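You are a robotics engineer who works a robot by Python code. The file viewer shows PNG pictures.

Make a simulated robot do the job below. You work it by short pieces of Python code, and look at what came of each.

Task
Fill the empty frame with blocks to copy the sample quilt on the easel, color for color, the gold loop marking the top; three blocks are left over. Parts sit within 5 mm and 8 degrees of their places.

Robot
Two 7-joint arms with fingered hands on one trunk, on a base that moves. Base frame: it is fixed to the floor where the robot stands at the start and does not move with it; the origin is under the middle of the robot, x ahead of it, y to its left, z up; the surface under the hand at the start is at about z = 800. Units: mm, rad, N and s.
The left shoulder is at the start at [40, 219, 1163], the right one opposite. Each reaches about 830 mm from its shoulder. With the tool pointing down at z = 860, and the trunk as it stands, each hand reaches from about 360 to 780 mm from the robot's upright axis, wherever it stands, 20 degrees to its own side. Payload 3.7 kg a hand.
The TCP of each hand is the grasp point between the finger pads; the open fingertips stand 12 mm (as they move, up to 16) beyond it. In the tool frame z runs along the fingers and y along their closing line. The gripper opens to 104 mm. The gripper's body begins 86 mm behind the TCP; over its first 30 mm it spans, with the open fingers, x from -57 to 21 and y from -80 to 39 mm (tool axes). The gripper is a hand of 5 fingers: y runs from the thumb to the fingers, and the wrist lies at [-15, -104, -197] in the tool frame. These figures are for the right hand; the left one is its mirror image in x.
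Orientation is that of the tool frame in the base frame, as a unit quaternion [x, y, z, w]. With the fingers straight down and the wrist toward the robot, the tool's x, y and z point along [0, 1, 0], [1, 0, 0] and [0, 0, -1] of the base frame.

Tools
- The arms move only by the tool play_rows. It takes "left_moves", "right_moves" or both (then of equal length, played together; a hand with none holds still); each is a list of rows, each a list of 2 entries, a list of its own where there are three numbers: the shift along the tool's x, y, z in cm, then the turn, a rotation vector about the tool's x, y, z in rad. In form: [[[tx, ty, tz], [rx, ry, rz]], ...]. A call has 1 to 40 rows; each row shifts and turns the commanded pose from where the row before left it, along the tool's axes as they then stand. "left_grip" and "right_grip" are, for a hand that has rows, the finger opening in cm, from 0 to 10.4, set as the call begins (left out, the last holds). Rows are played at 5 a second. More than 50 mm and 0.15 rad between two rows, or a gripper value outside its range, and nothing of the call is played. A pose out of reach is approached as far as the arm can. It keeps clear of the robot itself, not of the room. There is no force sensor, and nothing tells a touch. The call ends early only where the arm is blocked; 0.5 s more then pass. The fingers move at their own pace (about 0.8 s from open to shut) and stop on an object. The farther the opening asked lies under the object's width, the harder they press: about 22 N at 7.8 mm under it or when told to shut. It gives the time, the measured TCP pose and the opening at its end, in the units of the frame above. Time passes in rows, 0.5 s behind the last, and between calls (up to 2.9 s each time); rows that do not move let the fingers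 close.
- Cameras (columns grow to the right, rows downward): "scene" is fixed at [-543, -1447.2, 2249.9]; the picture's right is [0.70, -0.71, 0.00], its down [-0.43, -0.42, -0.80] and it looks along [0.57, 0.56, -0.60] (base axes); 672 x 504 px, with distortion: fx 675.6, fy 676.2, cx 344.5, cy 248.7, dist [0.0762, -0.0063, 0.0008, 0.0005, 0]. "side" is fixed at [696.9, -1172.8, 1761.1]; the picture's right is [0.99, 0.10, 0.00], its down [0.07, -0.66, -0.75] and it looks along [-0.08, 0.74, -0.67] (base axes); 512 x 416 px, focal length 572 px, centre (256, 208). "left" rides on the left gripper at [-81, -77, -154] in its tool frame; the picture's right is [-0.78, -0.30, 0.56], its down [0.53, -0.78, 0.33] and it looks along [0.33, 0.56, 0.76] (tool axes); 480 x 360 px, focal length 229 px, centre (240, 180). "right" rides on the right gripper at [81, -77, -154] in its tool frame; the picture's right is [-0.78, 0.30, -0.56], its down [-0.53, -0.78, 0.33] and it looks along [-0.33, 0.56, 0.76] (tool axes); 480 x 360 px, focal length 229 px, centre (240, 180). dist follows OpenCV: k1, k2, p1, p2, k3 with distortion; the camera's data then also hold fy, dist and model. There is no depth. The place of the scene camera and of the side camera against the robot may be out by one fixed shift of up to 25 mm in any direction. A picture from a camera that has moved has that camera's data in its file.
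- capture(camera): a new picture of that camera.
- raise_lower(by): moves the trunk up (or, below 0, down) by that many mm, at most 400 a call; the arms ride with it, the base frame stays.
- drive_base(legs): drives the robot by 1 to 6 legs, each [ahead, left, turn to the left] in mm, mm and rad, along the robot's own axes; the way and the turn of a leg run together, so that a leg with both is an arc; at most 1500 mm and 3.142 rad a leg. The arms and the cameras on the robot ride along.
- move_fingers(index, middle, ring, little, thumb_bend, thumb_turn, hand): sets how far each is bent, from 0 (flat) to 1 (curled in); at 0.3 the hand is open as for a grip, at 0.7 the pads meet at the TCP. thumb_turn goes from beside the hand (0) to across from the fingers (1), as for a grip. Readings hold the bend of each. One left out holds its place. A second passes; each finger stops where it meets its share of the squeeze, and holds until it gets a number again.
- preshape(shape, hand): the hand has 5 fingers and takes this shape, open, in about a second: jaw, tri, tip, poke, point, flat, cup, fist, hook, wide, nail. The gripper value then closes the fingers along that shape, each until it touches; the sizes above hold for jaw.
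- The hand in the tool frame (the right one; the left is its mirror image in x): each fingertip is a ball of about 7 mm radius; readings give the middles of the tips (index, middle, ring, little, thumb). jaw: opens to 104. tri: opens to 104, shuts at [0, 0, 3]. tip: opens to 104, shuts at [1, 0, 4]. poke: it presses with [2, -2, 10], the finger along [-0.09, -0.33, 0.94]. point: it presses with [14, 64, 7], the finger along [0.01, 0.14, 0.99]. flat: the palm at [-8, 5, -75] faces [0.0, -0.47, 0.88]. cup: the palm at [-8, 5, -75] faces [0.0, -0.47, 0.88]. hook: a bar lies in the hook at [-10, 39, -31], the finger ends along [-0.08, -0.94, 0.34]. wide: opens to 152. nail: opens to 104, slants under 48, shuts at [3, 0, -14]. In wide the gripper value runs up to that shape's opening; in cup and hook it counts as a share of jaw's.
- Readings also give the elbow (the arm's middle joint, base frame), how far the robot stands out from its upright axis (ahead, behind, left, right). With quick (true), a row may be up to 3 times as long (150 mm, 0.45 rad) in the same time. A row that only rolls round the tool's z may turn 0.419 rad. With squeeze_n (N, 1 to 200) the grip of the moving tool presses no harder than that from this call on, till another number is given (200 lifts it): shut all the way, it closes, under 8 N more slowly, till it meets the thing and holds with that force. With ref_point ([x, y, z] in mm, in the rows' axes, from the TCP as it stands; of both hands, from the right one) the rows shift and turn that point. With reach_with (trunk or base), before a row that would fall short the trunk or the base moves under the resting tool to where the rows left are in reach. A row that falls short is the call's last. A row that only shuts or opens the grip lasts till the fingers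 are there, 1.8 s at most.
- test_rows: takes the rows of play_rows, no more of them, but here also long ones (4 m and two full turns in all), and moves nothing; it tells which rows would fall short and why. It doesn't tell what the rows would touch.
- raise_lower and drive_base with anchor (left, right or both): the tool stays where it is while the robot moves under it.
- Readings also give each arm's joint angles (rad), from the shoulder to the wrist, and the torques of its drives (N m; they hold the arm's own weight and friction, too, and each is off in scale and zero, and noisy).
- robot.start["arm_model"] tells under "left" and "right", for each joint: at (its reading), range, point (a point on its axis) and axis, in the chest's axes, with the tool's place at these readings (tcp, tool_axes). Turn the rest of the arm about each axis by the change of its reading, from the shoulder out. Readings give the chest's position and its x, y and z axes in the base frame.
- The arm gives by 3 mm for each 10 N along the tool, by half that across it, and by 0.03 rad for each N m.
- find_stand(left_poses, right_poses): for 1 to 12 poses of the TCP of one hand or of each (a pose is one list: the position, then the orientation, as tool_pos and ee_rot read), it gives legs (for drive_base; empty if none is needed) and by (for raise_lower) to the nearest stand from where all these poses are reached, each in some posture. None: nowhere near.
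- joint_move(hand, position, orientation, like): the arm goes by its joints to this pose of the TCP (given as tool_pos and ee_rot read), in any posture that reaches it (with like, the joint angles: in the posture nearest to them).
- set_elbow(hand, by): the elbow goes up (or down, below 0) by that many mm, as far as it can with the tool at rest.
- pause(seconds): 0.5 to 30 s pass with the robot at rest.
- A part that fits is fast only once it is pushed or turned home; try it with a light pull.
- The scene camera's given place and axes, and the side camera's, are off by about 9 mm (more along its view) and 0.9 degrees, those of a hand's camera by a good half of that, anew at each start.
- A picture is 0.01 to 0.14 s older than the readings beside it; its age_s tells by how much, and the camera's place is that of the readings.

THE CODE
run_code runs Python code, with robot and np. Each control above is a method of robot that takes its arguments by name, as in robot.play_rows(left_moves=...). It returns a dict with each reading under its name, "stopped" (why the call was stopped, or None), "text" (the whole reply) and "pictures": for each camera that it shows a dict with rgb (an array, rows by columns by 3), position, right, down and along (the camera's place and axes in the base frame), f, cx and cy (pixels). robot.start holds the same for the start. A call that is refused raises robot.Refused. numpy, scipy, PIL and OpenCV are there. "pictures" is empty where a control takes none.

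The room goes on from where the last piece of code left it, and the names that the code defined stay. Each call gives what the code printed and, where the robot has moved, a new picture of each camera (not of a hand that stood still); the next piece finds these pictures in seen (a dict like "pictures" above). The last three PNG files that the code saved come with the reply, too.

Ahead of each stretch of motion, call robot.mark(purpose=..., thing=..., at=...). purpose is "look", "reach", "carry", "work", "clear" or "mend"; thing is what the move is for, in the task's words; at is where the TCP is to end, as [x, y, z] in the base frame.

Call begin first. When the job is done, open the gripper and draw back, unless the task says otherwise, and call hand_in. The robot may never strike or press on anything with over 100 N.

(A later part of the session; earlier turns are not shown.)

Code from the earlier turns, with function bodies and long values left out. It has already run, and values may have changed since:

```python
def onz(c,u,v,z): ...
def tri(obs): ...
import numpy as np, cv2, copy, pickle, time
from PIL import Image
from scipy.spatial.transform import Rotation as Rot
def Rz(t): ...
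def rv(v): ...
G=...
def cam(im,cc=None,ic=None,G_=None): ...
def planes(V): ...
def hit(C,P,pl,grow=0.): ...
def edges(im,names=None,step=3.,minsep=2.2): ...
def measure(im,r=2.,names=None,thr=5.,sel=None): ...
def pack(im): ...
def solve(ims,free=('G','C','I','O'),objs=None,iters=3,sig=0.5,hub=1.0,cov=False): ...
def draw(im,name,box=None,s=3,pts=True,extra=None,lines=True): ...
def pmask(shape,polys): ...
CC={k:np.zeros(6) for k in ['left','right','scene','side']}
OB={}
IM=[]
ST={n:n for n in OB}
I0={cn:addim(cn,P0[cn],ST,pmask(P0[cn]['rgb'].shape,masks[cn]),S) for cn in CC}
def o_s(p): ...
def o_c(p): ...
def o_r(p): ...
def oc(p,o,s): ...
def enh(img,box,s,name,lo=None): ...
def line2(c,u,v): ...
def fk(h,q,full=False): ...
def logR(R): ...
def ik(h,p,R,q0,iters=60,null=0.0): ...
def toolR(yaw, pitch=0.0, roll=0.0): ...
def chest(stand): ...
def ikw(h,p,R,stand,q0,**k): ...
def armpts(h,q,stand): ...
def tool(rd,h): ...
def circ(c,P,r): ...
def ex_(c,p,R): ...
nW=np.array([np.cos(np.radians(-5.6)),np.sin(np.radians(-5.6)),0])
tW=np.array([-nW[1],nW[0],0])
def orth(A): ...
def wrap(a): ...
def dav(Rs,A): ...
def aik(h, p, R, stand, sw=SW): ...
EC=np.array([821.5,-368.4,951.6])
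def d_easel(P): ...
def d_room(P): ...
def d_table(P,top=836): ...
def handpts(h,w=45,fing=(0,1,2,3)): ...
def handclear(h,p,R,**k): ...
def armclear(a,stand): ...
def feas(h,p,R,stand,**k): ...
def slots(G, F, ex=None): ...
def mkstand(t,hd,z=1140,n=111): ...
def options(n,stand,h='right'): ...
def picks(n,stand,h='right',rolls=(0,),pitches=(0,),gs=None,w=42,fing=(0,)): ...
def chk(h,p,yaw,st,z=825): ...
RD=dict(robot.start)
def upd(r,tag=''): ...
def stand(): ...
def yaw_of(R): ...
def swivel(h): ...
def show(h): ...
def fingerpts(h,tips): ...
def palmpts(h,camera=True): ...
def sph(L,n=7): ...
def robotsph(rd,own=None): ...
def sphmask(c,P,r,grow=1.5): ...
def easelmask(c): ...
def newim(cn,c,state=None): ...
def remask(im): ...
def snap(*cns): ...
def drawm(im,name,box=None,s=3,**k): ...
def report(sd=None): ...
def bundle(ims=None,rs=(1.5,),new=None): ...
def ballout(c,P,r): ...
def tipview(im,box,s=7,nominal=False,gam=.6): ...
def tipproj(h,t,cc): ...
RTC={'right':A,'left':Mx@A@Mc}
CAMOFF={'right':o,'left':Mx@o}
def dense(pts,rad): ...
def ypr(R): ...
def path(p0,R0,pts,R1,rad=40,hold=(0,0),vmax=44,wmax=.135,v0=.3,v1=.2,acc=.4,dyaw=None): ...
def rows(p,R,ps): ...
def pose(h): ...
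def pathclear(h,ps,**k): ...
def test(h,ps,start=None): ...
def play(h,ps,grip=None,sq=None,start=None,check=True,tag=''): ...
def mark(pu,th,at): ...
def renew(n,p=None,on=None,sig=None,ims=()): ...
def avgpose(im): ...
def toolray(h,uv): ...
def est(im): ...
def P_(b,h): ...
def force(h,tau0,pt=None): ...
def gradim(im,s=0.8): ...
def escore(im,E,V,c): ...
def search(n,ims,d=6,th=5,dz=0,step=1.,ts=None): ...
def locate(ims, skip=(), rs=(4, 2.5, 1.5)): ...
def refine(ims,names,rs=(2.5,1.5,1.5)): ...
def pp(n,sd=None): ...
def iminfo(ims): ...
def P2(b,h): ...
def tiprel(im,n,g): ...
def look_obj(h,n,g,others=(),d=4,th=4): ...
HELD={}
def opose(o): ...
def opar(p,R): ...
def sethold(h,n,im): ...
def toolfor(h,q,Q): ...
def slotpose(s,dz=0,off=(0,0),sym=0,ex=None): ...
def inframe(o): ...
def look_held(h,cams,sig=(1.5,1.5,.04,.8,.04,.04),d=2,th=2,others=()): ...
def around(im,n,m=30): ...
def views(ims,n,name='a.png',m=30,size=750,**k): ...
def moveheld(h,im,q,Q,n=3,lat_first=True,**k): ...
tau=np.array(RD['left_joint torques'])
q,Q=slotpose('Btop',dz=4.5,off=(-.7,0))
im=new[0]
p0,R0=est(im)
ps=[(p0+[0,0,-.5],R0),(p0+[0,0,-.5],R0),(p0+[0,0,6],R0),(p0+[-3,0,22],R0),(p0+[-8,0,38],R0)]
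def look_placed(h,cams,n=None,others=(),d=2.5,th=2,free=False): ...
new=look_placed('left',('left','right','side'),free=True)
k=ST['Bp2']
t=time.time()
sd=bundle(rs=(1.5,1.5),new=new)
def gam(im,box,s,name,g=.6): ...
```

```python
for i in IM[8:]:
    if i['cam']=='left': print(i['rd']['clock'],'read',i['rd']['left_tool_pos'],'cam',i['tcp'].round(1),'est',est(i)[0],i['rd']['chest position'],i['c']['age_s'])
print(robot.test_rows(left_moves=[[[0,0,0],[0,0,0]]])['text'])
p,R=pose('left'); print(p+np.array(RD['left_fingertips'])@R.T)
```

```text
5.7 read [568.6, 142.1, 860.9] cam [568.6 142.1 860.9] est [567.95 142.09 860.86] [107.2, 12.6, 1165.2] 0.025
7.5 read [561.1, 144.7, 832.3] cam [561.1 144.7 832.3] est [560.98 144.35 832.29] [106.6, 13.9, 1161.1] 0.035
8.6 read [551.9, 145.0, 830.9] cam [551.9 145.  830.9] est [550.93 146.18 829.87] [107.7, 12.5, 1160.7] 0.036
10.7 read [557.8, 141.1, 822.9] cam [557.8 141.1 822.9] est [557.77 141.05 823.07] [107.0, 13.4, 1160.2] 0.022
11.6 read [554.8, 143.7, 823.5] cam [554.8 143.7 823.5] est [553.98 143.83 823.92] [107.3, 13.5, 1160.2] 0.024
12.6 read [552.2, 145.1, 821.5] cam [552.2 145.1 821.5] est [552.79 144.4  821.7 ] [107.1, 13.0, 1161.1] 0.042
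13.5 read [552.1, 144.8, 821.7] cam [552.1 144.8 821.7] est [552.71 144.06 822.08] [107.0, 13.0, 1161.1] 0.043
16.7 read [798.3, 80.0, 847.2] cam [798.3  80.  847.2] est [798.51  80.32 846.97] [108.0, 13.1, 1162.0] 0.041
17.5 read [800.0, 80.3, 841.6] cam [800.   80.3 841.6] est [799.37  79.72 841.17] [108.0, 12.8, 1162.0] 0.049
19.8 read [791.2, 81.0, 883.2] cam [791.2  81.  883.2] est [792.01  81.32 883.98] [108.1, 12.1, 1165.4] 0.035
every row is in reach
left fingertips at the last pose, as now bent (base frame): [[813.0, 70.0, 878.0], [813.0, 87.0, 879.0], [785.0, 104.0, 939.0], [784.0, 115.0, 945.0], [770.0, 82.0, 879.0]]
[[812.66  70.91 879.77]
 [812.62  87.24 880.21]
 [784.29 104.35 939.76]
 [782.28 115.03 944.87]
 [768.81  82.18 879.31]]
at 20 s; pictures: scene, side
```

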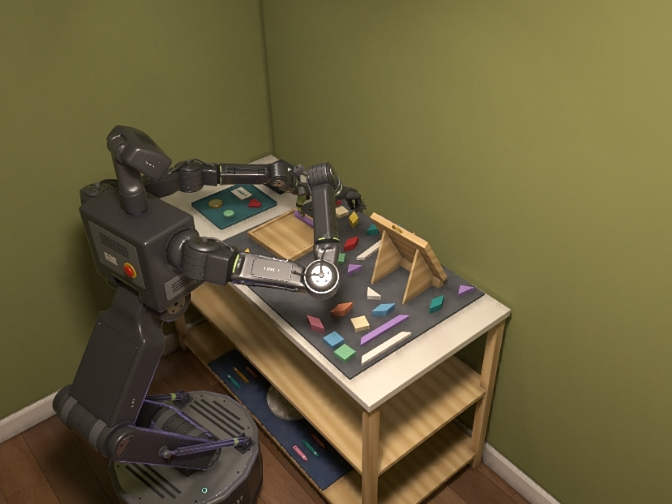

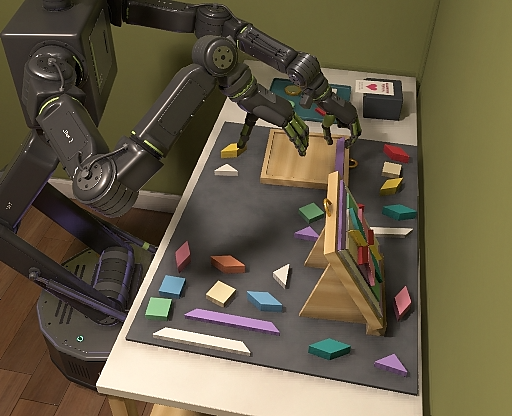

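```python
lib=r'''
CMD=globals().get('CMD',{}); TRK=globals().get('TRK',[])
def cmdpose(h,n=10):
    rng=np.random.default_rng(1); A=[];B=[]; ft=np.array(RD[h+'_fingertips']); key=h+' fingertips at the last pose, as now bent (base frame)'
    for i in range(n):
        s=rng.uniform(-70,70,3)*[1,1,.6]+[0,-40,-40]; r=robot.test_rows(**{h+'_moves':[[(s/10).tolist(),[0,0,0]]]})
        if key in r and r['text'].startswith('every'): A.append(np.mean(ft,0)+s); B.append(np.mean(r[key],0))
    A=np.array(A);B=np.array(B); R=Rot.align_vectors(B-B.mean(0),A-A.mean(0))[0].as_matrix(); p=B.mean(0)-R@A.mean(0)
    CMD[h]=(p,R); print('cmd',h,p,np.degrees(ypr(R)),'res',np.abs(A@R.T+p-B).max().round(2),len(A)); return p,R
def play(h,ps,grip=None,sq=None,start=None,check=True,tag=''):
    rw=rows(*(start or CMD[h]),ps)
    while rw:
        part,rw=rw[:40],rw[40:]
        if check:
            t=robot.test_rows(**{h+'_moves':part})['text']
            if not t.startswith('every row'): raise RuntimeError(t)
        k={h+'_moves':part}
        if grip is not None: k[h+'_grip']=grip/10
        if sq is not None: k['squeeze_n']=sq
        r=upd(robot.play_rows(**k),tag); p,R=CMD[h]; p00=p
        for t,w in part: p=p+R@np.array(t)*10; R=R@rv(w)
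        CMD[h]=(p,R)
        if r['stopped']: print(r['text']); raise RuntimeError('stopped')
    return r
def trk(im):
    h=im['cam']; p,R=est(im); e=p-CMD[h][0]; w=np.degrees(logR(R@CMD[h][1].T)); TRK.append((h,RD['clock'],CMD[h][0],e,w)); print('  est',p,np.degrees(ypr(R)),'track err',e,w)
'''
open('lib9.py','w').write(lib); exec(lib)
cmdpose('left',16); trk(new[0])
F=OB[ST['F']]['p']; fu=Rz(F[2])[:,0]; fv=Rz(F[2])[:,1]; Fc=np.r_[F[:2],G['zt']+G['hf']]
Rp=toolR(F[2],np.radians(11),np.radians(-2)); th=np.array([0,-22.3,3.6])
def PT(u,hh): return Fc+u*fu+[0,0,hh]-Rp@th
print((np.array(RD['left_fingertips'])-th)@Rp.T)
ps=path(*CMD['left'],[PT(68,22),PT(68,10)],Rp,rad=8,hold=(0,10),vmax=15,v0=.5,v1=.25)+[(PT(70,10),Rp),(PT(72.3,10),Rp),(PT(73.8,10),Rp),(PT(74.2,10),Rp)]
mark('work','purple border block',ps[-1][0]); tau=np.array(RD['left_joint torques'])
r=play('left',ps); show('left'); print(force('left',tau,th))
HELD['left']={'n':'Bp2'}; OB[ST['Bp2']]['p'][:2]+=0
new=look_placed('left',('left','right','side'),n='Bp2',others=()); trk(new[0]); tiprel(new[0],'Bp2',-90)
views(new[:2],'Bp2','v1.png',size=850)
```

```text
cmd left [792.14  80.81 882.17] [-3.67  1.16 -1.87] res 0.38 16
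  est [792.01  81.32 883.98] [-3.64  1.29 -1.98] track err [-0.13  0.51  1.81] [ 0.1  -0.14  0.02]
[[ 43.17 -10.49   8.14]
 [ 42.64   5.83   8.4 ]
 [  4.2   22.52  62.12]
 [  1.08  33.17  66.7 ]
 [ -0.25  -0.4    0.14]]
left t 22.3 tcp [805.8  79.5 842.4] yaw -2.4 z-axis [0.191, 0.026, -0.981] w 29.9 q [ 1.32  0.01 -1.62  0.77  0.72 -0.77  0.99] elbow [426.2, 252.6, 1083.4] sw 86 chest [107.8, 12.2, 1165.4]
(array([-1.72,  0.2 ,  0.93]), array([-0.23, -0.16,  0.57, -0.1 , -0.08, -0.05, -0.04]))
[('left', [0.22, 295.0], [-0.5, -1.6, -0.6, -1.3, -1.7, 0.2]), ('right', [0.36, 475.0], [0.0, 0.5, 0.0, -0.3, 0.1, -0.1]), ('side', [0.13, 836.0], [0.0, 0.0, 0.0, 0.0, 0.0, 0.0])]
Bp2 xy 800.74 80.07 th 88.13 z -0.00 tilt 0.00 0.00  sd [0.15, 0.17, 0.11, 0.0, 0.0, 0.0]
   in frame [[101.4, 100.2, 11.3], [79.9, 78.6, 11.3], [79.8, -78.3, 11.3], [101.4, -99.9, 11.3]]
  est [805.3   77.94 841.83] [-1.96 10.9  -1.88] track err [-0.22 -1.56 -0.18] [-0.12  0.11 -0.09]
est [805.3   77.94 841.83] [-1.96 10.9  -1.88] tips (along pinch, left, up) [[26.9, -10.8, 17.9], [25.9, 5.5, 18.2], [-17.0, -2.2, 9.4]]
at 22 s; pictures: scene, left, side, v1.png
```

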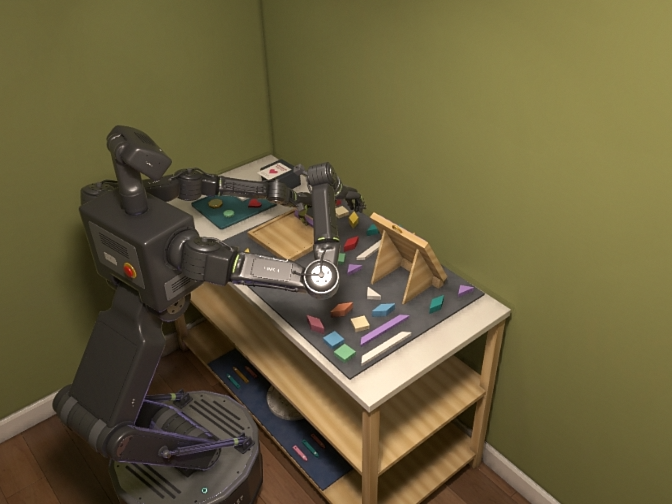

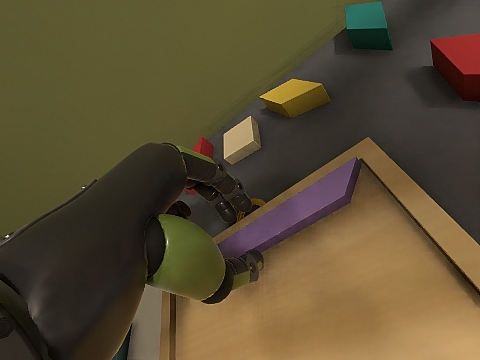

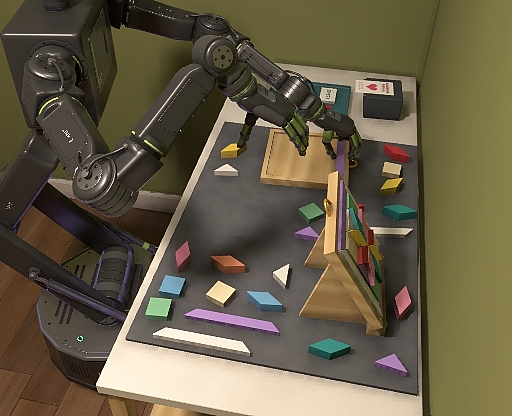

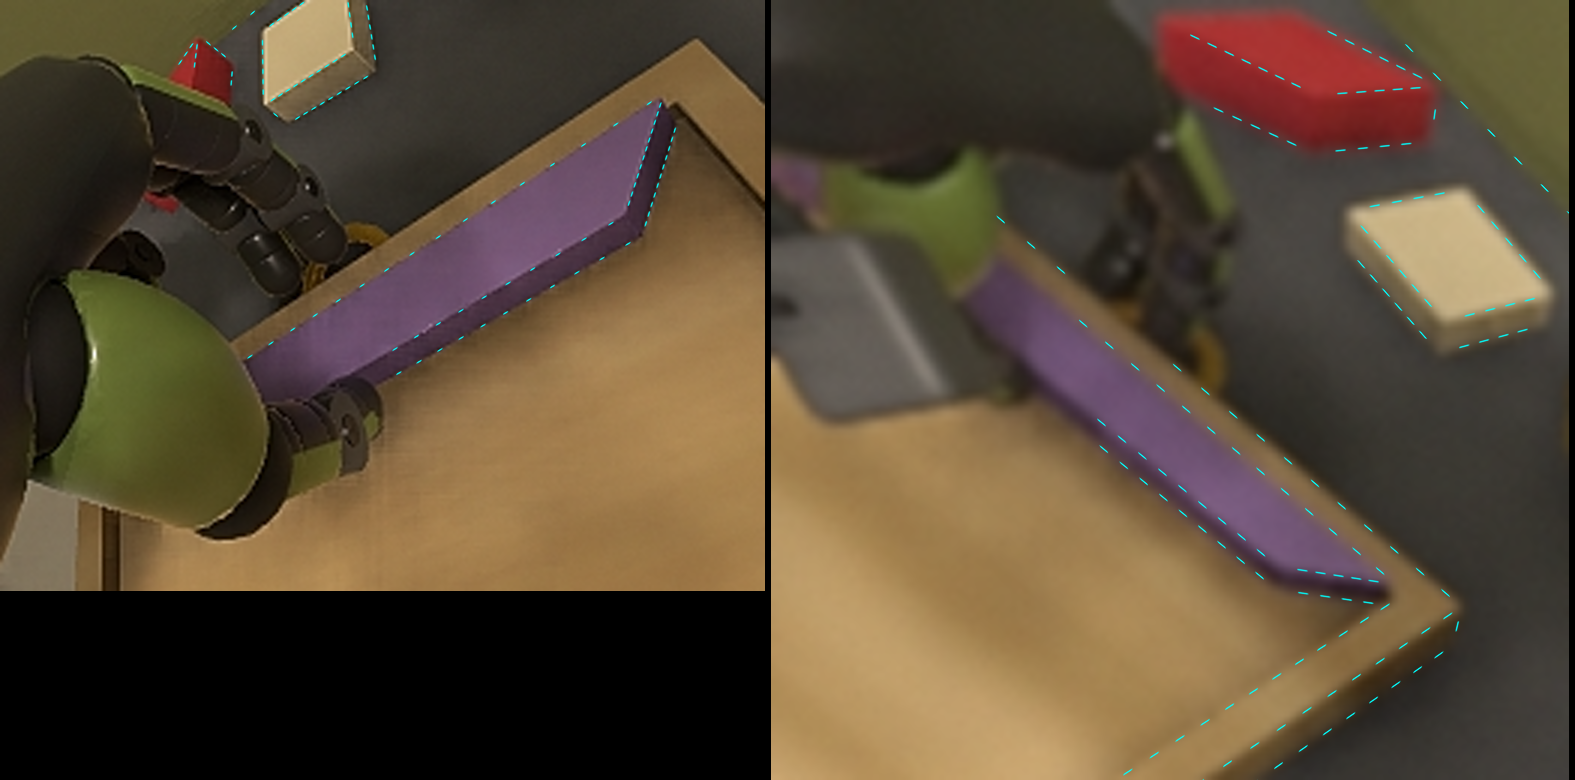

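```python
# shift the room model to the refined calibration
cS,cC,cL,cR=[cam(I0[k]) for k in('side','scene','left','right')]
E2={n:tri(ob)[0] for n,ob in {'a':[o_s((912,284)),o_c((736,208))],'b':[o_s((901,608)),o_c((954,330))],'c':[o_s((1092,912)),o_c((1029,471))]}.items()}
dE=(E2['a']+E2['c'])/2-EC; print(E2,dE)
for pa,pb in [((240,430),(300,260))]:
    p1,d1=line2(cC,*oc(pa,(220,0),5)); p2,d2=line2(cS,*oc(pb,(380,0),6)); s=np.linalg.solve(np.c_[d1,-d2],p2-p1); w=p1+s[0]*d1; print(w,w@nW[:2],w@tW[:2])
pp('M'); print(onz(cC,*oc((158,587),(330,260),4),806)@nW, onz(cC,*oc((620,132),(330,260),4),806)@nW)
own=IM[8]['mask']|I0['left']['mask']*False
def obs_score(p,R,st,ctr=None):
    Fp=OB[ST['F']]['p']; cc=CC['left']; o=p+R@(CAMOFF['left']+RTC['left']@cc[:3]); Rc=R@RTC['left']@rv(cc[3:])
    g=np.array([[i,j,0] for i in np.linspace(-118,118,7) for j in np.linspace(-118,118,7)])+np.r_[Fp[:2],835]
    d=(g-o)@Rc
    if d[:,2].min()<50: return None
    uv=np.round([239.5,179.5]+228.6*d[:,:2]/d[:,2:]).astype(int)
    ins=(uv[:,0]>6)&(uv[:,0]<474)&(uv[:,1]>6)&(uv[:,1]<354)
    vis=ins.copy(); vis[ins]=~own[uv[ins,1],uv[ins,0]]
    P,r=handpts('left',w=30,fing=(0,1)); W=p+P@R.T
    return vis.mean(),np.linalg.norm(g[24]-o),np.degrees(np.arcsin((o[2]-835)/np.linalg.norm(g[24]-o))),(np.linalg.norm(W[:,:2]-Fp[:2],axis=1)-r).min(),(W[:,2]-r).min(),(d_room(W)-r).min(),o
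res=[]; st=stand(); rng=np.random.default_rng(0)
for i in range(6000):
    p=rng.uniform([560,220,900],[850,420,1120]); e=np.radians(rng.uniform([-90,-5,-30],[0,35,30])); R=toolR(*e); s=obs_score(p,R,st)
    if s is None or s[0]<.97 or s[3]<150 or s[4]<900 or s[5]<30: continue
    a=feas('left',p,R,st)
    if a is None or a['d']>590 or not ((a['m'][0]>.2)&(a['cl']>20))[42:47].all(): continue
    res.append((s[1],p.round(),np.degrees(e).round(),np.round(s[:6],2),s[6].round()))
res.sort(key=lambda x:x[0]); print(len(res))
for x in res[:15]: print(x[1:])
```

```text
{'a': array([ 769.16, -261.15, 1050.64]), 'b': array([ 763.54, -487.06, 1049.03]), 'c': array([ 876.29, -489.02,  849.24])} [ 1.23 -6.68 -1.66]
[1087.87  626.29] 1021.564670697954 729.4589230148202
M xy 698.72 -171.47 th 173.94 z -0.00 tilt -0.00 0.00
400.23388734241547 996.1837030976279
Traceback (most recent call last):
  File "code37", line 22, in <module>
    p=rng.uniform([560,220,900],[850,420,1120]); e=np.radians(rng.uniform([-90,-5,-30],[0,35,30])); R=toolR(*e); s=obs_score(p,R,st)
                                                                                                                   ~~~~~~~~~^^^^^^^^
  File "code37", line 19, in obs_score
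    return vis.mean(),np.linalg.norm(g[24]-o),np.degrees(np.arcsin((o[2]-835)/np.linalg.norm(g[24]-o))),(np.linalg.norm(W[:,:2]-Fp[:2],axis=1)-r).min(),(W[:,2]-r).min(),(d_room(W)-r).min(),o
                                                                                                                                                                          ~~~~~~^^^
TypeError: 'tuple' object is not callable
at 22 s; pictures: none, as the robot has not moved
```

```python
src=open('lib3.py').read()
src=src.replace("-5.6","-6.05").replace("821.5,-368.4,951.6","822.7,-375.1,950.").replace("[866,-368.,828]","[867,-375.,826]").replace("[790,-368.5,910]","[791,-375,908]").replace("[714,-368,811]","[715,-375,809]").replace("1011-P@nW","1015-P@nW").replace("def box(","def dbox(").replace("box(P","dbox(P").replace("def ddbox","def dbox")
open('lib3.py','w').write(src); exec(src)
src=open('lib5.py').read().replace("[866,-368.,828]","[867,-375.,826]").replace("for y in(-298,-439)","for y in(-304,-445)"); open('lib5.py','w').write(src); exec(src)
print(np.array([1087.87,626.29,0])@nW,[onz(cC,*oc(p,(330,260),4),0)@nW for p in [(608,808),(700,884)]],onz(cC,*oc((158,587),(330,260),4),806)@nW,onz(cC,*oc((620,132),(330,260),4),806)@nW, np.r_[OB['M']['p'][:2],0]@nW+G['Mx']/2,np.r_[OB['Dp2']['p'][:2],0]@nW)
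res=[]; st=stand(); rng=np.random.default_rng(0)
for i in range(12000):
    p=rng.uniform([560,220,900],[850,420,1120]); e=np.radians(rng.uniform([-90,-5,-30],[0,35,30])); R=toolR(*e); s=obs_score(p,R,st)
    if s is None or s[0]<.97 or s[3]<150 or s[4]<900 or s[5]<30: continue
    a=feas('left',p,R,st)
    if a is None or a['d']>590 or not ((a['m'][0]>.2)&(a['cl']>20))[42:47].all(): continue
    res.append((s[1],p.round(),np.degrees(e).round(),np.round(s[:6],2),s[6].round()))
res.sort(key=lambda x:x[0]); print(len(res))
for x in res[:15]: print(x[1:])
```

```text
1015.8022353394977 [np.float64(1012.4947240581708), np.float64(1016.1935071719054)] 405.00299161896703 1000.0889222761926 997.4940807608573 962.538740958805
939
(array([694., 268., 931.]), array([-51.,  26.,  -8.]), array([  1.  , 339.75,  34.08, 151.51, 909.36, 132.87]), array([ 540.,  307., 1025.]))
(array([622., 247., 932.]), array([-33.,  30., -12.]), array([  0.98, 346.97,  30.06, 154.76, 909.14, 212.46]), array([ 454.,  239., 1009.]))
(array([725., 280., 922.]), array([-56.,  19.,   6.]), array([  0.98, 349.89,  38.09, 168.46, 902.48,  83.42]), array([ 605.,  337., 1051.]))
(array([673., 279., 943.]), array([-48.,  28., -18.]), array([  0.98, 352.74,  30.81, 163.72, 921.22, 159.76]), array([ 504.,  305., 1016.]))
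(array([624., 245., 938.]), array([-10.,   7.,  24.]), array([  0.98, 356.17,  48.4 , 157.21, 922.15, 191.91]), array([ 537.,  244., 1101.]))
(array([694., 282., 918.]), array([-74.,  19., -25.]), array([  0.98, 359.36,  26.36, 160.53, 900.35, 132.31]), array([543., 358., 995.]))
(array([583., 258., 927.]), array([-17.,  13.,   5.]), array([  0.98, 363.41,  39.56, 181.17, 909.94, 235.56]), array([ 467.,  221., 1066.]))
(array([624., 285., 930.]), array([-19.,  -2.,  17.]), array([  0.98, 363.58,  47.09, 188.3 , 911.2 , 175.75]), array([ 555.,  276., 1101.]))
(array([622., 239., 959.]), array([-9., -2., 20.]), array([  1.  , 363.81,  54.47, 152.58, 940.22, 198.46]), array([ 555.,  227., 1131.]))
(array([583., 231., 953.]), array([-3., -4., 17.]), array([  1.  , 366.96,  52.69, 162.85, 934.22, 233.02]), array([ 524.,  205., 1127.]))
(array([698., 314., 923.]), array([-52.,  -1.,  10.]), array([  0.98, 368.63,  43.35, 189.25, 906.68,  94.28]), array([ 616.,  334., 1088.]))
(array([679., 269., 960.]), array([-20.,  -4.,  25.]), array([  1.  , 372.11,  53.92, 164.26, 940.48, 132.26]), array([ 621.,  283., 1136.]))
(array([676., 280., 940.]), array([-65.,  26., -18.]), array([  1.  , 372.67,  28.87, 166.09, 918.52, 153.87]), array([ 522.,  349., 1015.]))
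(array([598., 283., 921.]), array([-31.,  10.,   3.]), array([  1.  , 373.08,  37.67, 189.02, 904.49, 208.26]), array([ 481.,  269., 1063.]))
(array([608., 260., 951.]), array([-22.,   4.,  11.]), array([  1.  , 373.67,  47.59, 168.59, 936.46, 206.5 ]), array([ 515.,  243., 1111.]))
at 22 s; pictures: none, as the robot has not moved
```

```python
def qat(h,p,R,st,sw,br=0):
    a=aik(h,p,R,st,np.radians([sw])); return a['q'][br][0] if a['q'][br][0][5]<0 else a['q'][1-br][0]
def jsim(h,q0,q1,st,w=104):
    c,Rc=chest(st); out=[]
    for t in np.linspace(0,1,21):
        q=q0+(q1-q0)*t; T,Rt,P,A=fk(h,q,True); p=c+Rc@T; R=Rc@Rt; P=P@Rc.T+c; Hp,r=handpts(h,w=w); W=p+Hp@R.T
        a=dict(S=P[1],E=P[3][None],W=P[5]); out.append((p,(d_room(W)-r).min(),(d_table(W)-r).min(),armclear(a,st)[0]))
    return out
o=OB['Bp1']['p']; Rg=toolR(o[2]+np.pi/2,np.radians(-1),np.radians(2.5)); q0=np.array(RD['right_joint angles'])
for z in(930,):
  for sw in(60,80):
    pe=np.r_[o[:2]+[-10,0],z]; q1=qat('right',pe,Rg,stand(),sw); print(z,sw,q1)
    for x in jsim('right',q0,q1,stand())[::2]: print('  ',x[0].round(),np.round(x[1:]))
ps=path(*pose('right'),[np.r_[o[:2],950],np.r_[o[:2],860]],Rg,rad=60,hold=(0,20)); print(test('right',ps))
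po=np.array([700,305,945.]); Ro=toolR(*np.radians([-45,0,12])); print(obs_score(po,Ro,stand()))
```

```text
930 60 [ 0.65  1.18 -0.25  1.04  1.72 -1.8  -1.62]
   [ 631. -256. 1103.] [ 75. 253. 149.]
   [ 634. -176. 1132.] [106. 276. 150.]
   [ 640. -138. 1211.] [168. 341. 151.]
   [ 669. -168. 1307.] [205. 379. 152.]
   [ 718. -267. 1369.] [193. 362. 153.]
   [ 768. -404. 1359.] [145. 344. 154.]
   [ 794. -528. 1272.] [113. 324. 155.]
   [ 780. -597. 1140.] [ 62. 243. 156.]
   [ 728. -596. 1013.] [ 17. 126. 157.]
   [ 653. -542.  938.] [ 39.  65. 158.]
   [ 570. -478.  930.] [119.  79. 159.]
930 80 [ 0.93  1.33 -0.83  1.04  2.02 -1.63 -1.67]
   [ 631. -256. 1103.] [ 75. 253. 149.]
   [ 626. -177. 1120.] [ 99. 262. 151.]
   [ 629. -134. 1188.] [154. 314. 153.]
   [ 662. -153. 1274.] [182. 369. 155.]
   [ 721. -239. 1333.] [180. 350. 157.]
   [ 782. -365. 1324.] [137. 331. 158.]
   [ 812. -489. 1243.] [103. 312. 156.]
   [ 794. -567. 1119.] [ 28. 221. 157.]
   [ 733. -580. 1000.] [  5. 111. 153.]
   [ 651. -538.  932.] [ 42.  57. 159.]
   [ 570. -478.  930.] [119.  79. 166.]
right hand would fall short: row 4, 5, 6, 7, 8, 9, 10, 11, 12 (row 4: joint 7 at its end (1 is at the shoulder); short by 24.0 mm and 0.105 rad; another posture of the arm reaches the last pose; with reach_with the robot looks for a place from which the rows are in reach)
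right fingertips at the last pose, as now bent (base frame): [[579.0, -419.0, 857.0], [596.0, -420.0, 857.0], [612.0, -422.0, 862.0], [626.0, -425.0, 881.0], [571.0, -536.0, 861.0]]
(np.float64(1.0), np.float64(375.3722582859874), np.float64(47.221719709561285), np.float64(186.2346502207401), np.float64(928.365938195868), np.float64(102.55404242396806), array([ 618.14,  320.61, 1110.52]))
at 22 s; pictures: scene, side
```

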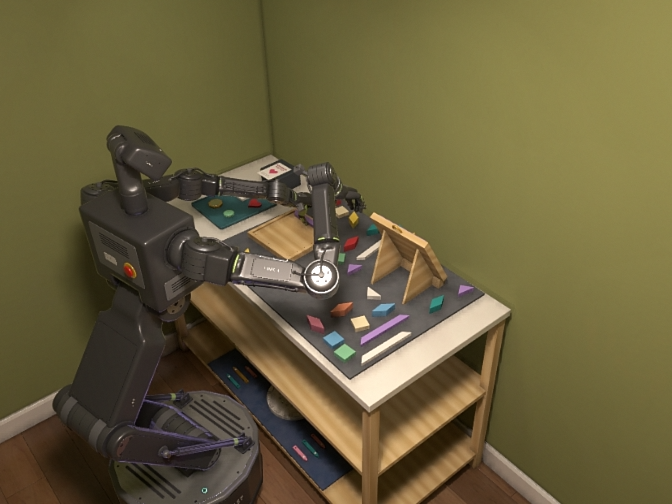

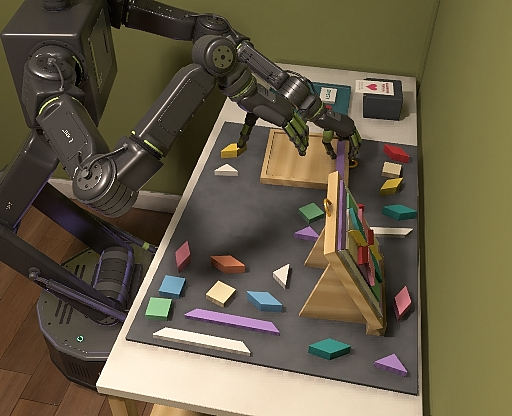

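```python
p0,R0=CMD['left']
ps=path(p0,R0,[p0-3*fu+[0,0,6],p0-6*fu+[0,0,70],po],Ro,rad=[4,50],hold=(25,0),v0=.15,acc=.35)
print(len(ps),pathclear('left',ps,w=30,fing=(0,1)))
mark('clear','purple border block',po)
r=play('left',ps); show('left')
cmdpose('right',12)
o=OB['Bp1']['p']; Rg=toolR(o[2]+np.pi/2,np.radians(-1),np.radians(2.5))
for pm,ym in(([480,-400,1060],0),([470,-420,1040],-10),([470,-420,1040],10)):
    ps=path(*CMD['right'],[pm],toolR(np.radians(ym))); print(test('right',ps)[:150])
new=snap('left','right'); locate(new); iminfo(new); trk(new[0]); trk(new[1]); drawm(new[0],'v1.png',None,3,pts=False)
```

```text
11 (np.float64(95.9), 8)
left t 25.0 tcp [699.4 304.2 946.9] yaw -45.0 z-axis [-0.146, -0.151, -0.978] w 29.5 q [ 1.41  0.6  -1.28  0.85  1.9  -1.25 -0.69] elbow [368.2, 430.3, 1126.6] sw 78 chest [107.0, 13.4, 1163.1]
cmd right [ 632.98 -254.54 1100.38] [ 6.61 -0.21 -0.02] res 0.56 12
every row is in reach
right fingertips at the last pose, as now bent (base frame): [[536.0, -393.0, 1058.0], [537.0, -410.0, 1057.0], [536.0, -427.0, 
every row is in reach
right fingertips at the last pose, as now bent (base frame): [[526.0, -424.0, 1038.0], [524.0, -440.0, 1037.0], [521.0, -457.0, 
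right hand would fall short: row 7 (row 7: joint 7 at its end (1 is at the shoulder); short by 6.0 mm and 0.0 rad; another posture of the arm reaches 
[('left', [0.18, 591.0], [-0.6, 0.6, -0.5, -0.6, 1.0, -0.2]), ('right', [0.33, 496.0], [0.1, 0.0, -0.6, 0.3, -0.8, 1.0])]
  est [698.84 304.75 946.41] [-45.     0.04  11.97] track err [-1.16 -0.25  1.41] [-0.01 -0.05  0.01]
  est [ 635.42 -255.08 1098.93] [ 6.63 -0.14 -0.01] track err [ 2.44 -0.53 -1.45] [-0.   -0.07  0.02]
at 25 s; pictures: scene, left, side, v1.png
```

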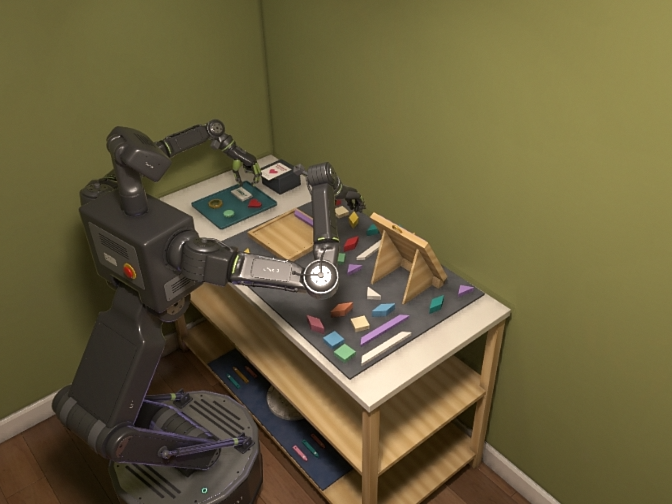

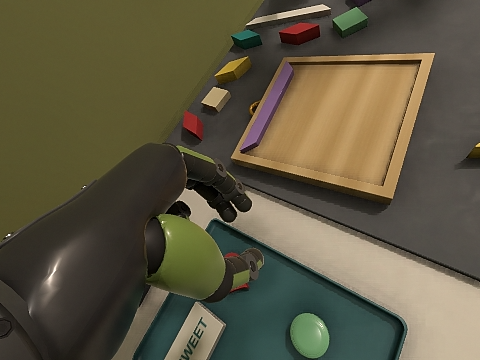

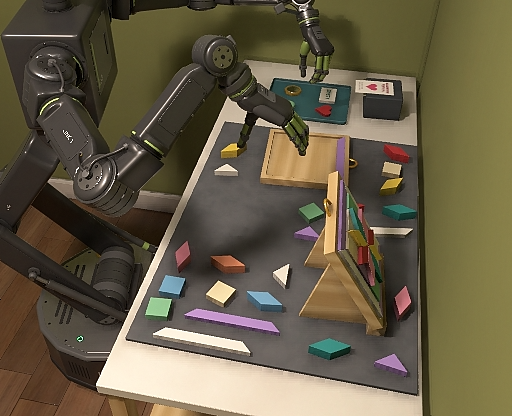

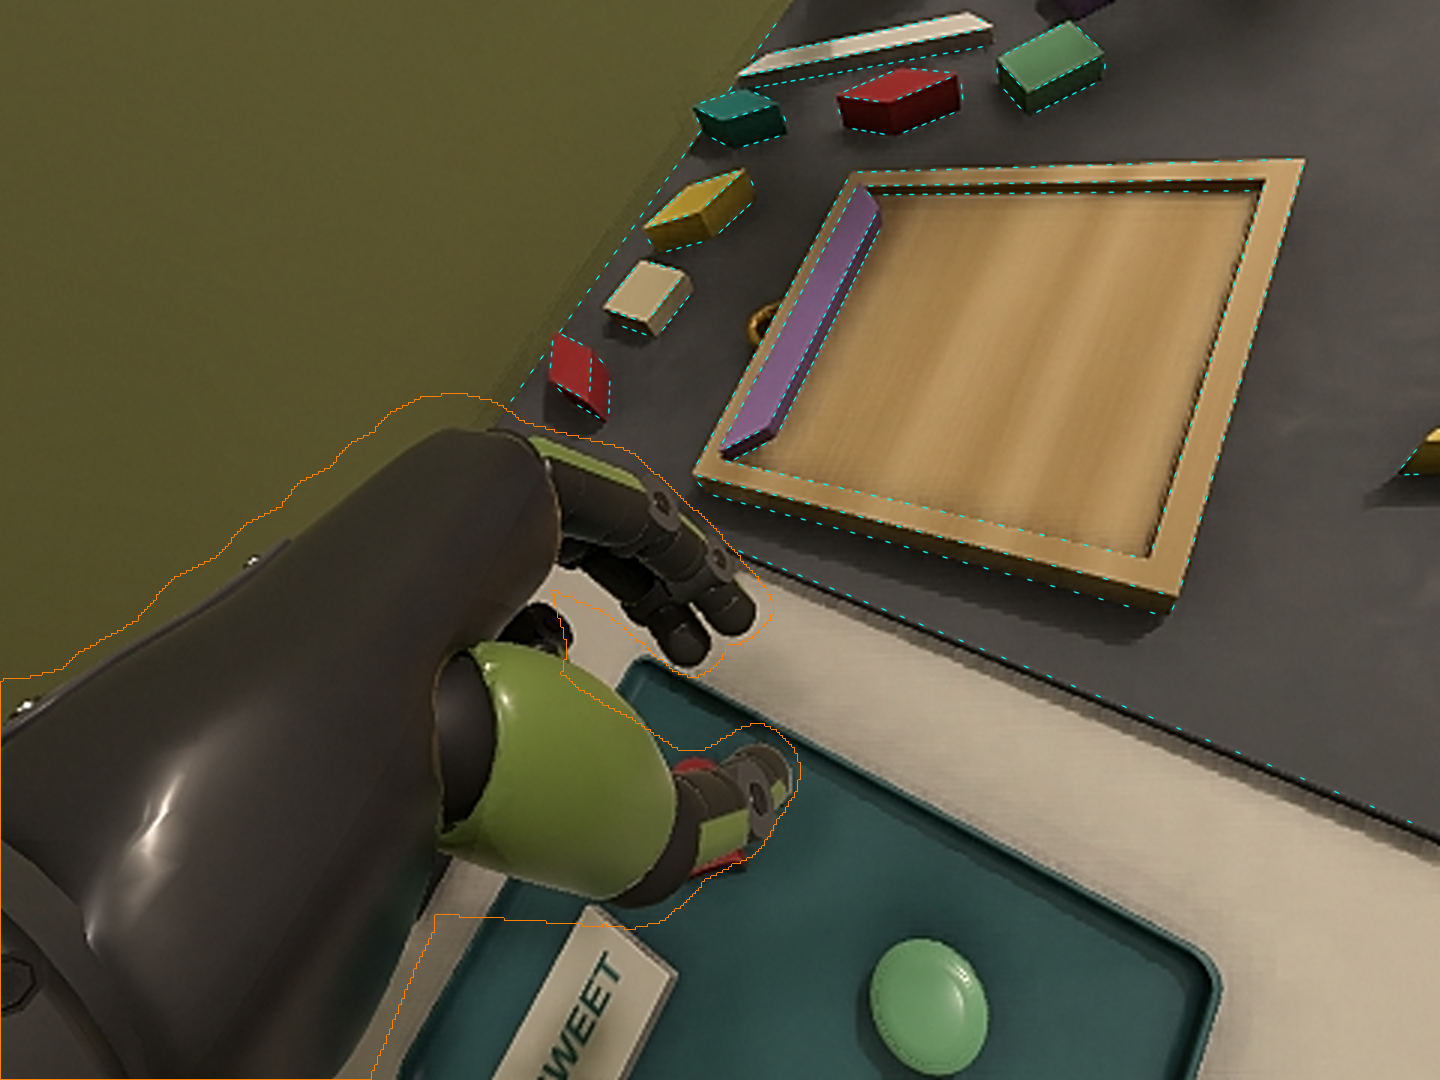

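```python
st=stand(); pm=np.array([470,-420,1040.]); Rm=toolR(np.radians(-5))
def segd(p,a,b): t=np.clip((p-a)@(b-a)/((b-a)@(b-a)),0,1); return np.linalg.norm(p-a-t*(b-a))
res=[]
for sw0 in (60,85):
  a=aik('right',pm,Rm,st,np.radians([sw0])); q0=[x[0] for x in a['q'] if x[0][5]>0][0]; print(sw0,q0)
  for pe in ([500,-470,960],[540,-480,940],[480,-450,1000]):
    for ye in (0,30,60,84):
        for sw in(70,90,110):
            pe=np.array(pe,float); q1=qat('right',pe,toolR(np.radians(ye)),st,sw); J=jsim('right',q0,q1,st)
            res.append((round(max(segd(x[0],pm,pe) for x in J)),sw0,pe.tolist(),ye,sw,np.round(np.min([x[1:] for x in J],0)).tolist(),q1.round(1).tolist()))
res.sort(key=lambda x:x[0])
for x in res[:8]: print(x)
for x in [x for x in res if x[3]==84][:6]: print(x)
```

```text
60 [ 2.38  1.99 -1.85  2.22 -1.81  1.55 -2.74]
85 [ 1.46  2.01 -1.22  2.22 -1.66  1.16 -2.67]
(212, 85, [500.0, -470.0, 960.0], 0, 110, [109.0, 109.0, 161.0], [0.9, 2.0, -1.2, 2.0, 1.6, -0.6, 0.2])
(220, 85, [540.0, -480.0, 940.0], 0, 110, [74.0, 89.0, 161.0], [0.8, 1.9, -1.1, 1.9, 1.6, -0.6, 0.2])
(223, 85, [480.0, -450.0, 1000.0], 0, 110, [133.0, 149.0, 153.0], [0.9, 2.1, -1.1, 2.1, 1.7, -0.7, 0.2])
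(230, 60, [500.0, -470.0, 960.0], 0, 110, [113.0, 109.0, 161.0], [0.9, 2.0, -1.2, 2.0, 1.6, -0.6, 0.2])
(236, 60, [540.0, -480.0, 940.0], 0, 110, [75.0, 89.0, 162.0], [0.8, 1.9, -1.1, 1.9, 1.6, -0.6, 0.2])
(237, 85, [500.0, -470.0, 960.0], 30, 110, [100.0, 109.0, 161.0], [0.8, 1.9, -1.1, 1.8, 2.2, -0.8, -0.8])
(241, 60, [480.0, -450.0, 1000.0], 0, 110, [142.0, 149.0, 153.0], [0.9, 2.1, -1.1, 2.1, 1.7, -0.7, 0.2])
(243, 85, [500.0, -470.0, 960.0], 0, 90, [113.0, 109.0, 161.0], [1.6, 2.0, -1.6, 2.0, 1.4, -0.9, 0.2])
(296, 85, [480.0, -450.0, 1000.0], 84, 110, [118.0, 114.0, 161.0], [0.3, 1.9, -0.5, 1.5, 2.5, -1.4, -1.7])
(303, 85, [500.0, -470.0, 960.0], 84, 90, [112.0, 70.0, 161.0], [2.0, 1.6, -2.0, 1.3, 2.2, -1.6, -1.6])
(308, 85, [500.0, -470.0, 960.0], 84, 110, [105.0, 80.0, 161.0], [-0.0, 1.8, -0.3, 1.3, 2.5, -1.4, -1.8])
(315, 60, [480.0, -450.0, 1000.0], 84, 110, [128.0, 122.0, 162.0], [0.3, 1.9, -0.5, 1.5, 2.5, -1.4, -1.7])
(317, 85, [480.0, -450.0, 1000.0], 84, 90, [115.0, 118.0, 161.0], [1.1, 1.7, -1.0, 1.5, 2.3, -1.6, -1.5])
(326, 60, [500.0, -470.0, 960.0], 84, 90, [92.0, 80.0, 162.0], [2.0, 1.6, -2.0, 1.3, 2.2, -1.6, -1.6])
at 25 s; pictures: none, as the robot has not moved
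```

```python
o=OB['Bp1']['p']; Rg=toolR(o[2]+np.pi/2,np.radians(-1),np.radians(2.5))
mark('reach','purple border block',np.r_[o[:2],G['zt']+13])
r=upd(robot.preshape(shape='tri',hand='right'))
ps=path(*CMD['right'],[pm],Rm,v0=.4,v1=.4); print(pathclear('right',ps,w=104))
r=play('right',ps,grip=38); show('right'); print(r['right_fingertips'])
q0=np.array(RD['right_joint angles'])
for pe,ye,sw in(([520,-475,960],84,80),([520,-475,960],30,95),([510,-470,960],0,105)):
    pe=np.array(pe,float); Re=toolR(np.radians(ye)); q1=qat('right',pe,Re,stand(),sw); J=jsim('right',q0,q1,stand()); cl=np.min([x[1:] for x in J],0); print(q1,cl)
    if cl.min()<50: continue
    try:
        r=upd(robot.joint_move(hand='right',position=pe.tolist(),orientation=Rot.from_matrix(Re).as_quat().tolist(),like=q1.tolist())); CMD['right']=(pe,Re); print(r['text']); break
    except robot.Refused as e: print('refused',e)
show('right')
```

```text
(np.float64(76.4), 0)
right t 28.7 tcp [ 469.5 -419.5 1040.5] yaw -5.1 z-axis [0.003, -0.0, -1.0] w 38.8 q [ 1.03  2.13 -0.97  2.23 -1.56  0.91 -2.66] elbow [75.4, -491.8, 1248.6] sw 100 chest [106.3, 13.1, 1160.8]
[[9.3, 26.6, 4.1], [-9.4, 26.2, 4.0], [-25.7, -6.9, -55.3], [-35.4, -7.4, -62.1], [0.1, -27.4, 3.2]]
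[ 0.48  1.45 -0.35  1.23  2.07 -1.7  -1.58] [114.48  89.48 152.01]
clock: 33.9
left_tool_pos: [698.8, 303.6, 947.8]
left_ee_rot: [0.919, 0.381, -0.096, 0.04]
left_width: 29.5
left_shape: tri
left_bend: [0.59, 0.59, 0.95, 0.96, 0.59, 1.0]
left_fingertips: [[-8.8, 22.0, 3.6], [7.5, 20.9, 3.7], [24.8, -7.2, -55.9], [35.5, -9.8, -60.7], [0.7, -21.9, 2.4]]
left_joint angles: [1.405, 0.599, -1.265, 0.846, 1.892, -1.251, -0.686]
left_joint torques: [15.35, 0.74, 7.94, 1.03, 0.43, 0.68, 0.21]
left_elbow: [369.4, 428.9, 1125.2]
right_tool_pos: [519.7, -475.1, 960.0]
right_ee_rot: [0.054, 0.999, 0.001, 0.0]
right_width: 38.9
right_shape: tri
right_bend: [0.55, 0.56, 0.95, 0.96, 0.54, 1.0]
right_fingertips: [[9.3, 26.6, 4.1], [-9.4, 26.2, 4.0], [-25.7, -6.9, -55.3], [-35.4, -7.4, -62.1], [0.1, -27.4, 3.2]]
right_joint angles: [0.452, 1.492, -0.361, 1.253, 2.121, -1.66, -1.587]
right_joint torques: [6.11, 13.26, 5.56, 0.54, 0.85, -0.07, -0.04]
right_elbow: [237.6, -511.5, 1143.4]
trunk travel left (down, up): [-400.0, 71.0]
robot x, y, heading: [107.0, 15.2, 0.114]
stands out: [699.0, 344.0, 450.0, 697.0]
chest position: [107.7, 13.0, 1162.4]
chest axes: [[0.9934, 0.1149, -0.0021], [-0.1149, 0.9934, 0.0012], [0.0022, -0.001, 1.0]]
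right t 33.9 tcp [ 519.7 -475.1  960. ] yaw 83.8 z-axis [0.0, 0.002, -1.0] w 38.9 q [ 0.45  1.49 -0.36  1.25  2.12 -1.66 -1.59] elbow [237.6, -511.5, 1143.4] sw 84 chest [107.7, 13.0, 1162.4]
at 34 s; pictures: scene, right, side
```

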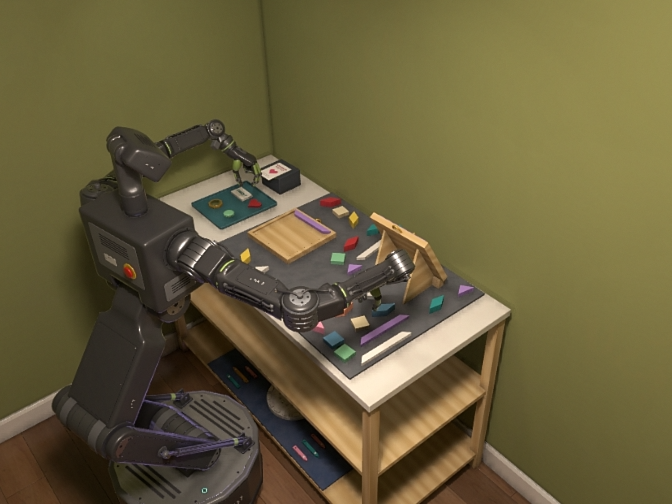

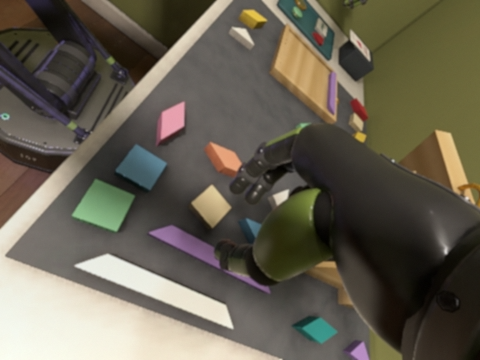

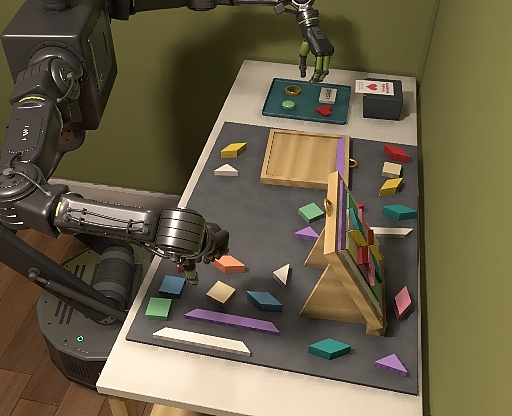

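```python
new=snap('right','side','scene'); locate(new); iminfo(new)
sd=bundle(rs=(2,1.5),new=new); report(sd); iminfo([i for i in IM if i['cam']=='right']); print(sd[('C','right')]*[1,1,1,1e3,1e3,1e3])
pp('Bp1',sd); trk(new[0])
o=OB['Bp1']['p']; Rg=toolR(o[2]+np.pi/2,np.radians(-1),np.radians(1.5)); c0=np.r_[o[:2],G['zt']]
ps=path(*CMD['right'],[c0+[0,0,75],c0+[0,0,36]],Rg,rad=40,hold=(0,15),v0=.4,v1=.12,acc=.3); print(len(ps),pathclear('right',ps,w=38,fing=(0,1)))
r=play('right',ps); show('right')
new=snap('right'); locate(new); im=new[0]; iminfo(new); trk(im)
drawm(im,'v1.png',(0,60,340,360),4,pts=False); Image.fromarray(tipview(im,(190,130,320,320),6)).save('v2.png')
```

```text
[('right', [0.31, 618.0], [0.6, 2.0, -0.8, 0.3, 0.4, 1.4]), ('side', 0, [0.0, 0.0, 0.0, 0.0, 0.0, 0.0]), ('scene', 0, [0.0, 0.0, 0.0, 0.0, 0.0, 0.0])]
{'zt': (809.32, 0.49), 'ad': (45.17, 0.04), 'as': (45.75, 0.06), 'at': (45.21, 0.08), 'L': (200.34, 0.21), 'W': (21.66, 0.03), 'Fo': (227.41, 0.17), 'Fi': (203.09, 0.16), 'Mx': (569.38, 0.46), 'My': (800.72, 0.61), 'hd': (23.45, 0.04), 'hs': (15.1, 0.05), 'ht': (15.75, 0.08), 'hb': (11.32, 0.05), 'hF': (21.66, 0.05), 'hf': (15.15, 0.07)}
{'left': [-2.2, -4.9, 5.8, 2.7, 3.6, 3.3], 'right': [0.8, 4.9, 3.6, -5.3, -1.2, 2.0], 'scene': [-1.9, 5.3, -15.6, 0.6, -8.1, 6.5], 'side': [-8.4, 8.8, -7.6, 0.8, 7.0, -10.5]}
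[('right', [0.36, 390.0], [0.4, -1.0, 0.0, 0.5, -1.1, -0.7]), ('right', [0.31, 439.0], [-1.1, -0.5, 0.7, 0.4, 0.9, 0.7]), ('right', [0.34, 476.0], [-0.0, 0.5, 0.0, -0.5, 0.2, -0.6]), ('right', [0.34, 458.0], [-0.1, 0.6, 0.1, -0.7, 0.0, -0.4]), ('right', [0.35, 475.0], [-0.0, 0.4, 0.2, -0.1, 0.5, -0.4]), ('right', [0.35, 475.0], [-0.1, 0.4, 0.3, -0.3, 0.3, -0.4]), ('right', [0.33, 496.0], [0.0, -0.0, -0.3, 0.3, -0.6, 0.7]), ('right', [0.29, 620.0], [0.4, 0.6, -0.9, 0.5, 0.3, 1.1])]
[0.46 0.37 0.55 0.76 0.77 0.83]
Bp1 xy 580.77 -479.12 th -6.30 z -0.00 tilt -0.00 -0.00  sd [0.48, 0.44, 0.06, 0.0, 0.0, 0.0]
  est [ 520.1  -474.47  959.12] [83.87  0.04  0.03] track err [ 0.1   0.53 -0.88] [ 0.04 -0.03 -0.13]
6 (np.float64(95.1), 5)
right t 35.6 tcp [ 580.2 -479.   844.7] yaw 83.8 z-axis [0.021, -0.017, -1.0] w 38.9 q [ 0.68  1.12 -0.45  0.87  1.74 -1.67 -1.78] elbow [306.5, -466.2, 1058.0] sw 66 chest [108.2, 13.2, 1162.4]
[('right', [0.37, 696.0], [-2.1, 1.0, 0.7, 0.4, 2.5, 0.3])]
  est [ 578.14 -477.99  845.37] [83.84 -1.    1.23] track err [-2.62  1.12  0.05] [0.03 0.27 0.13]
at 36 s; pictures: scene, right, side, v1.png, v2.png
```

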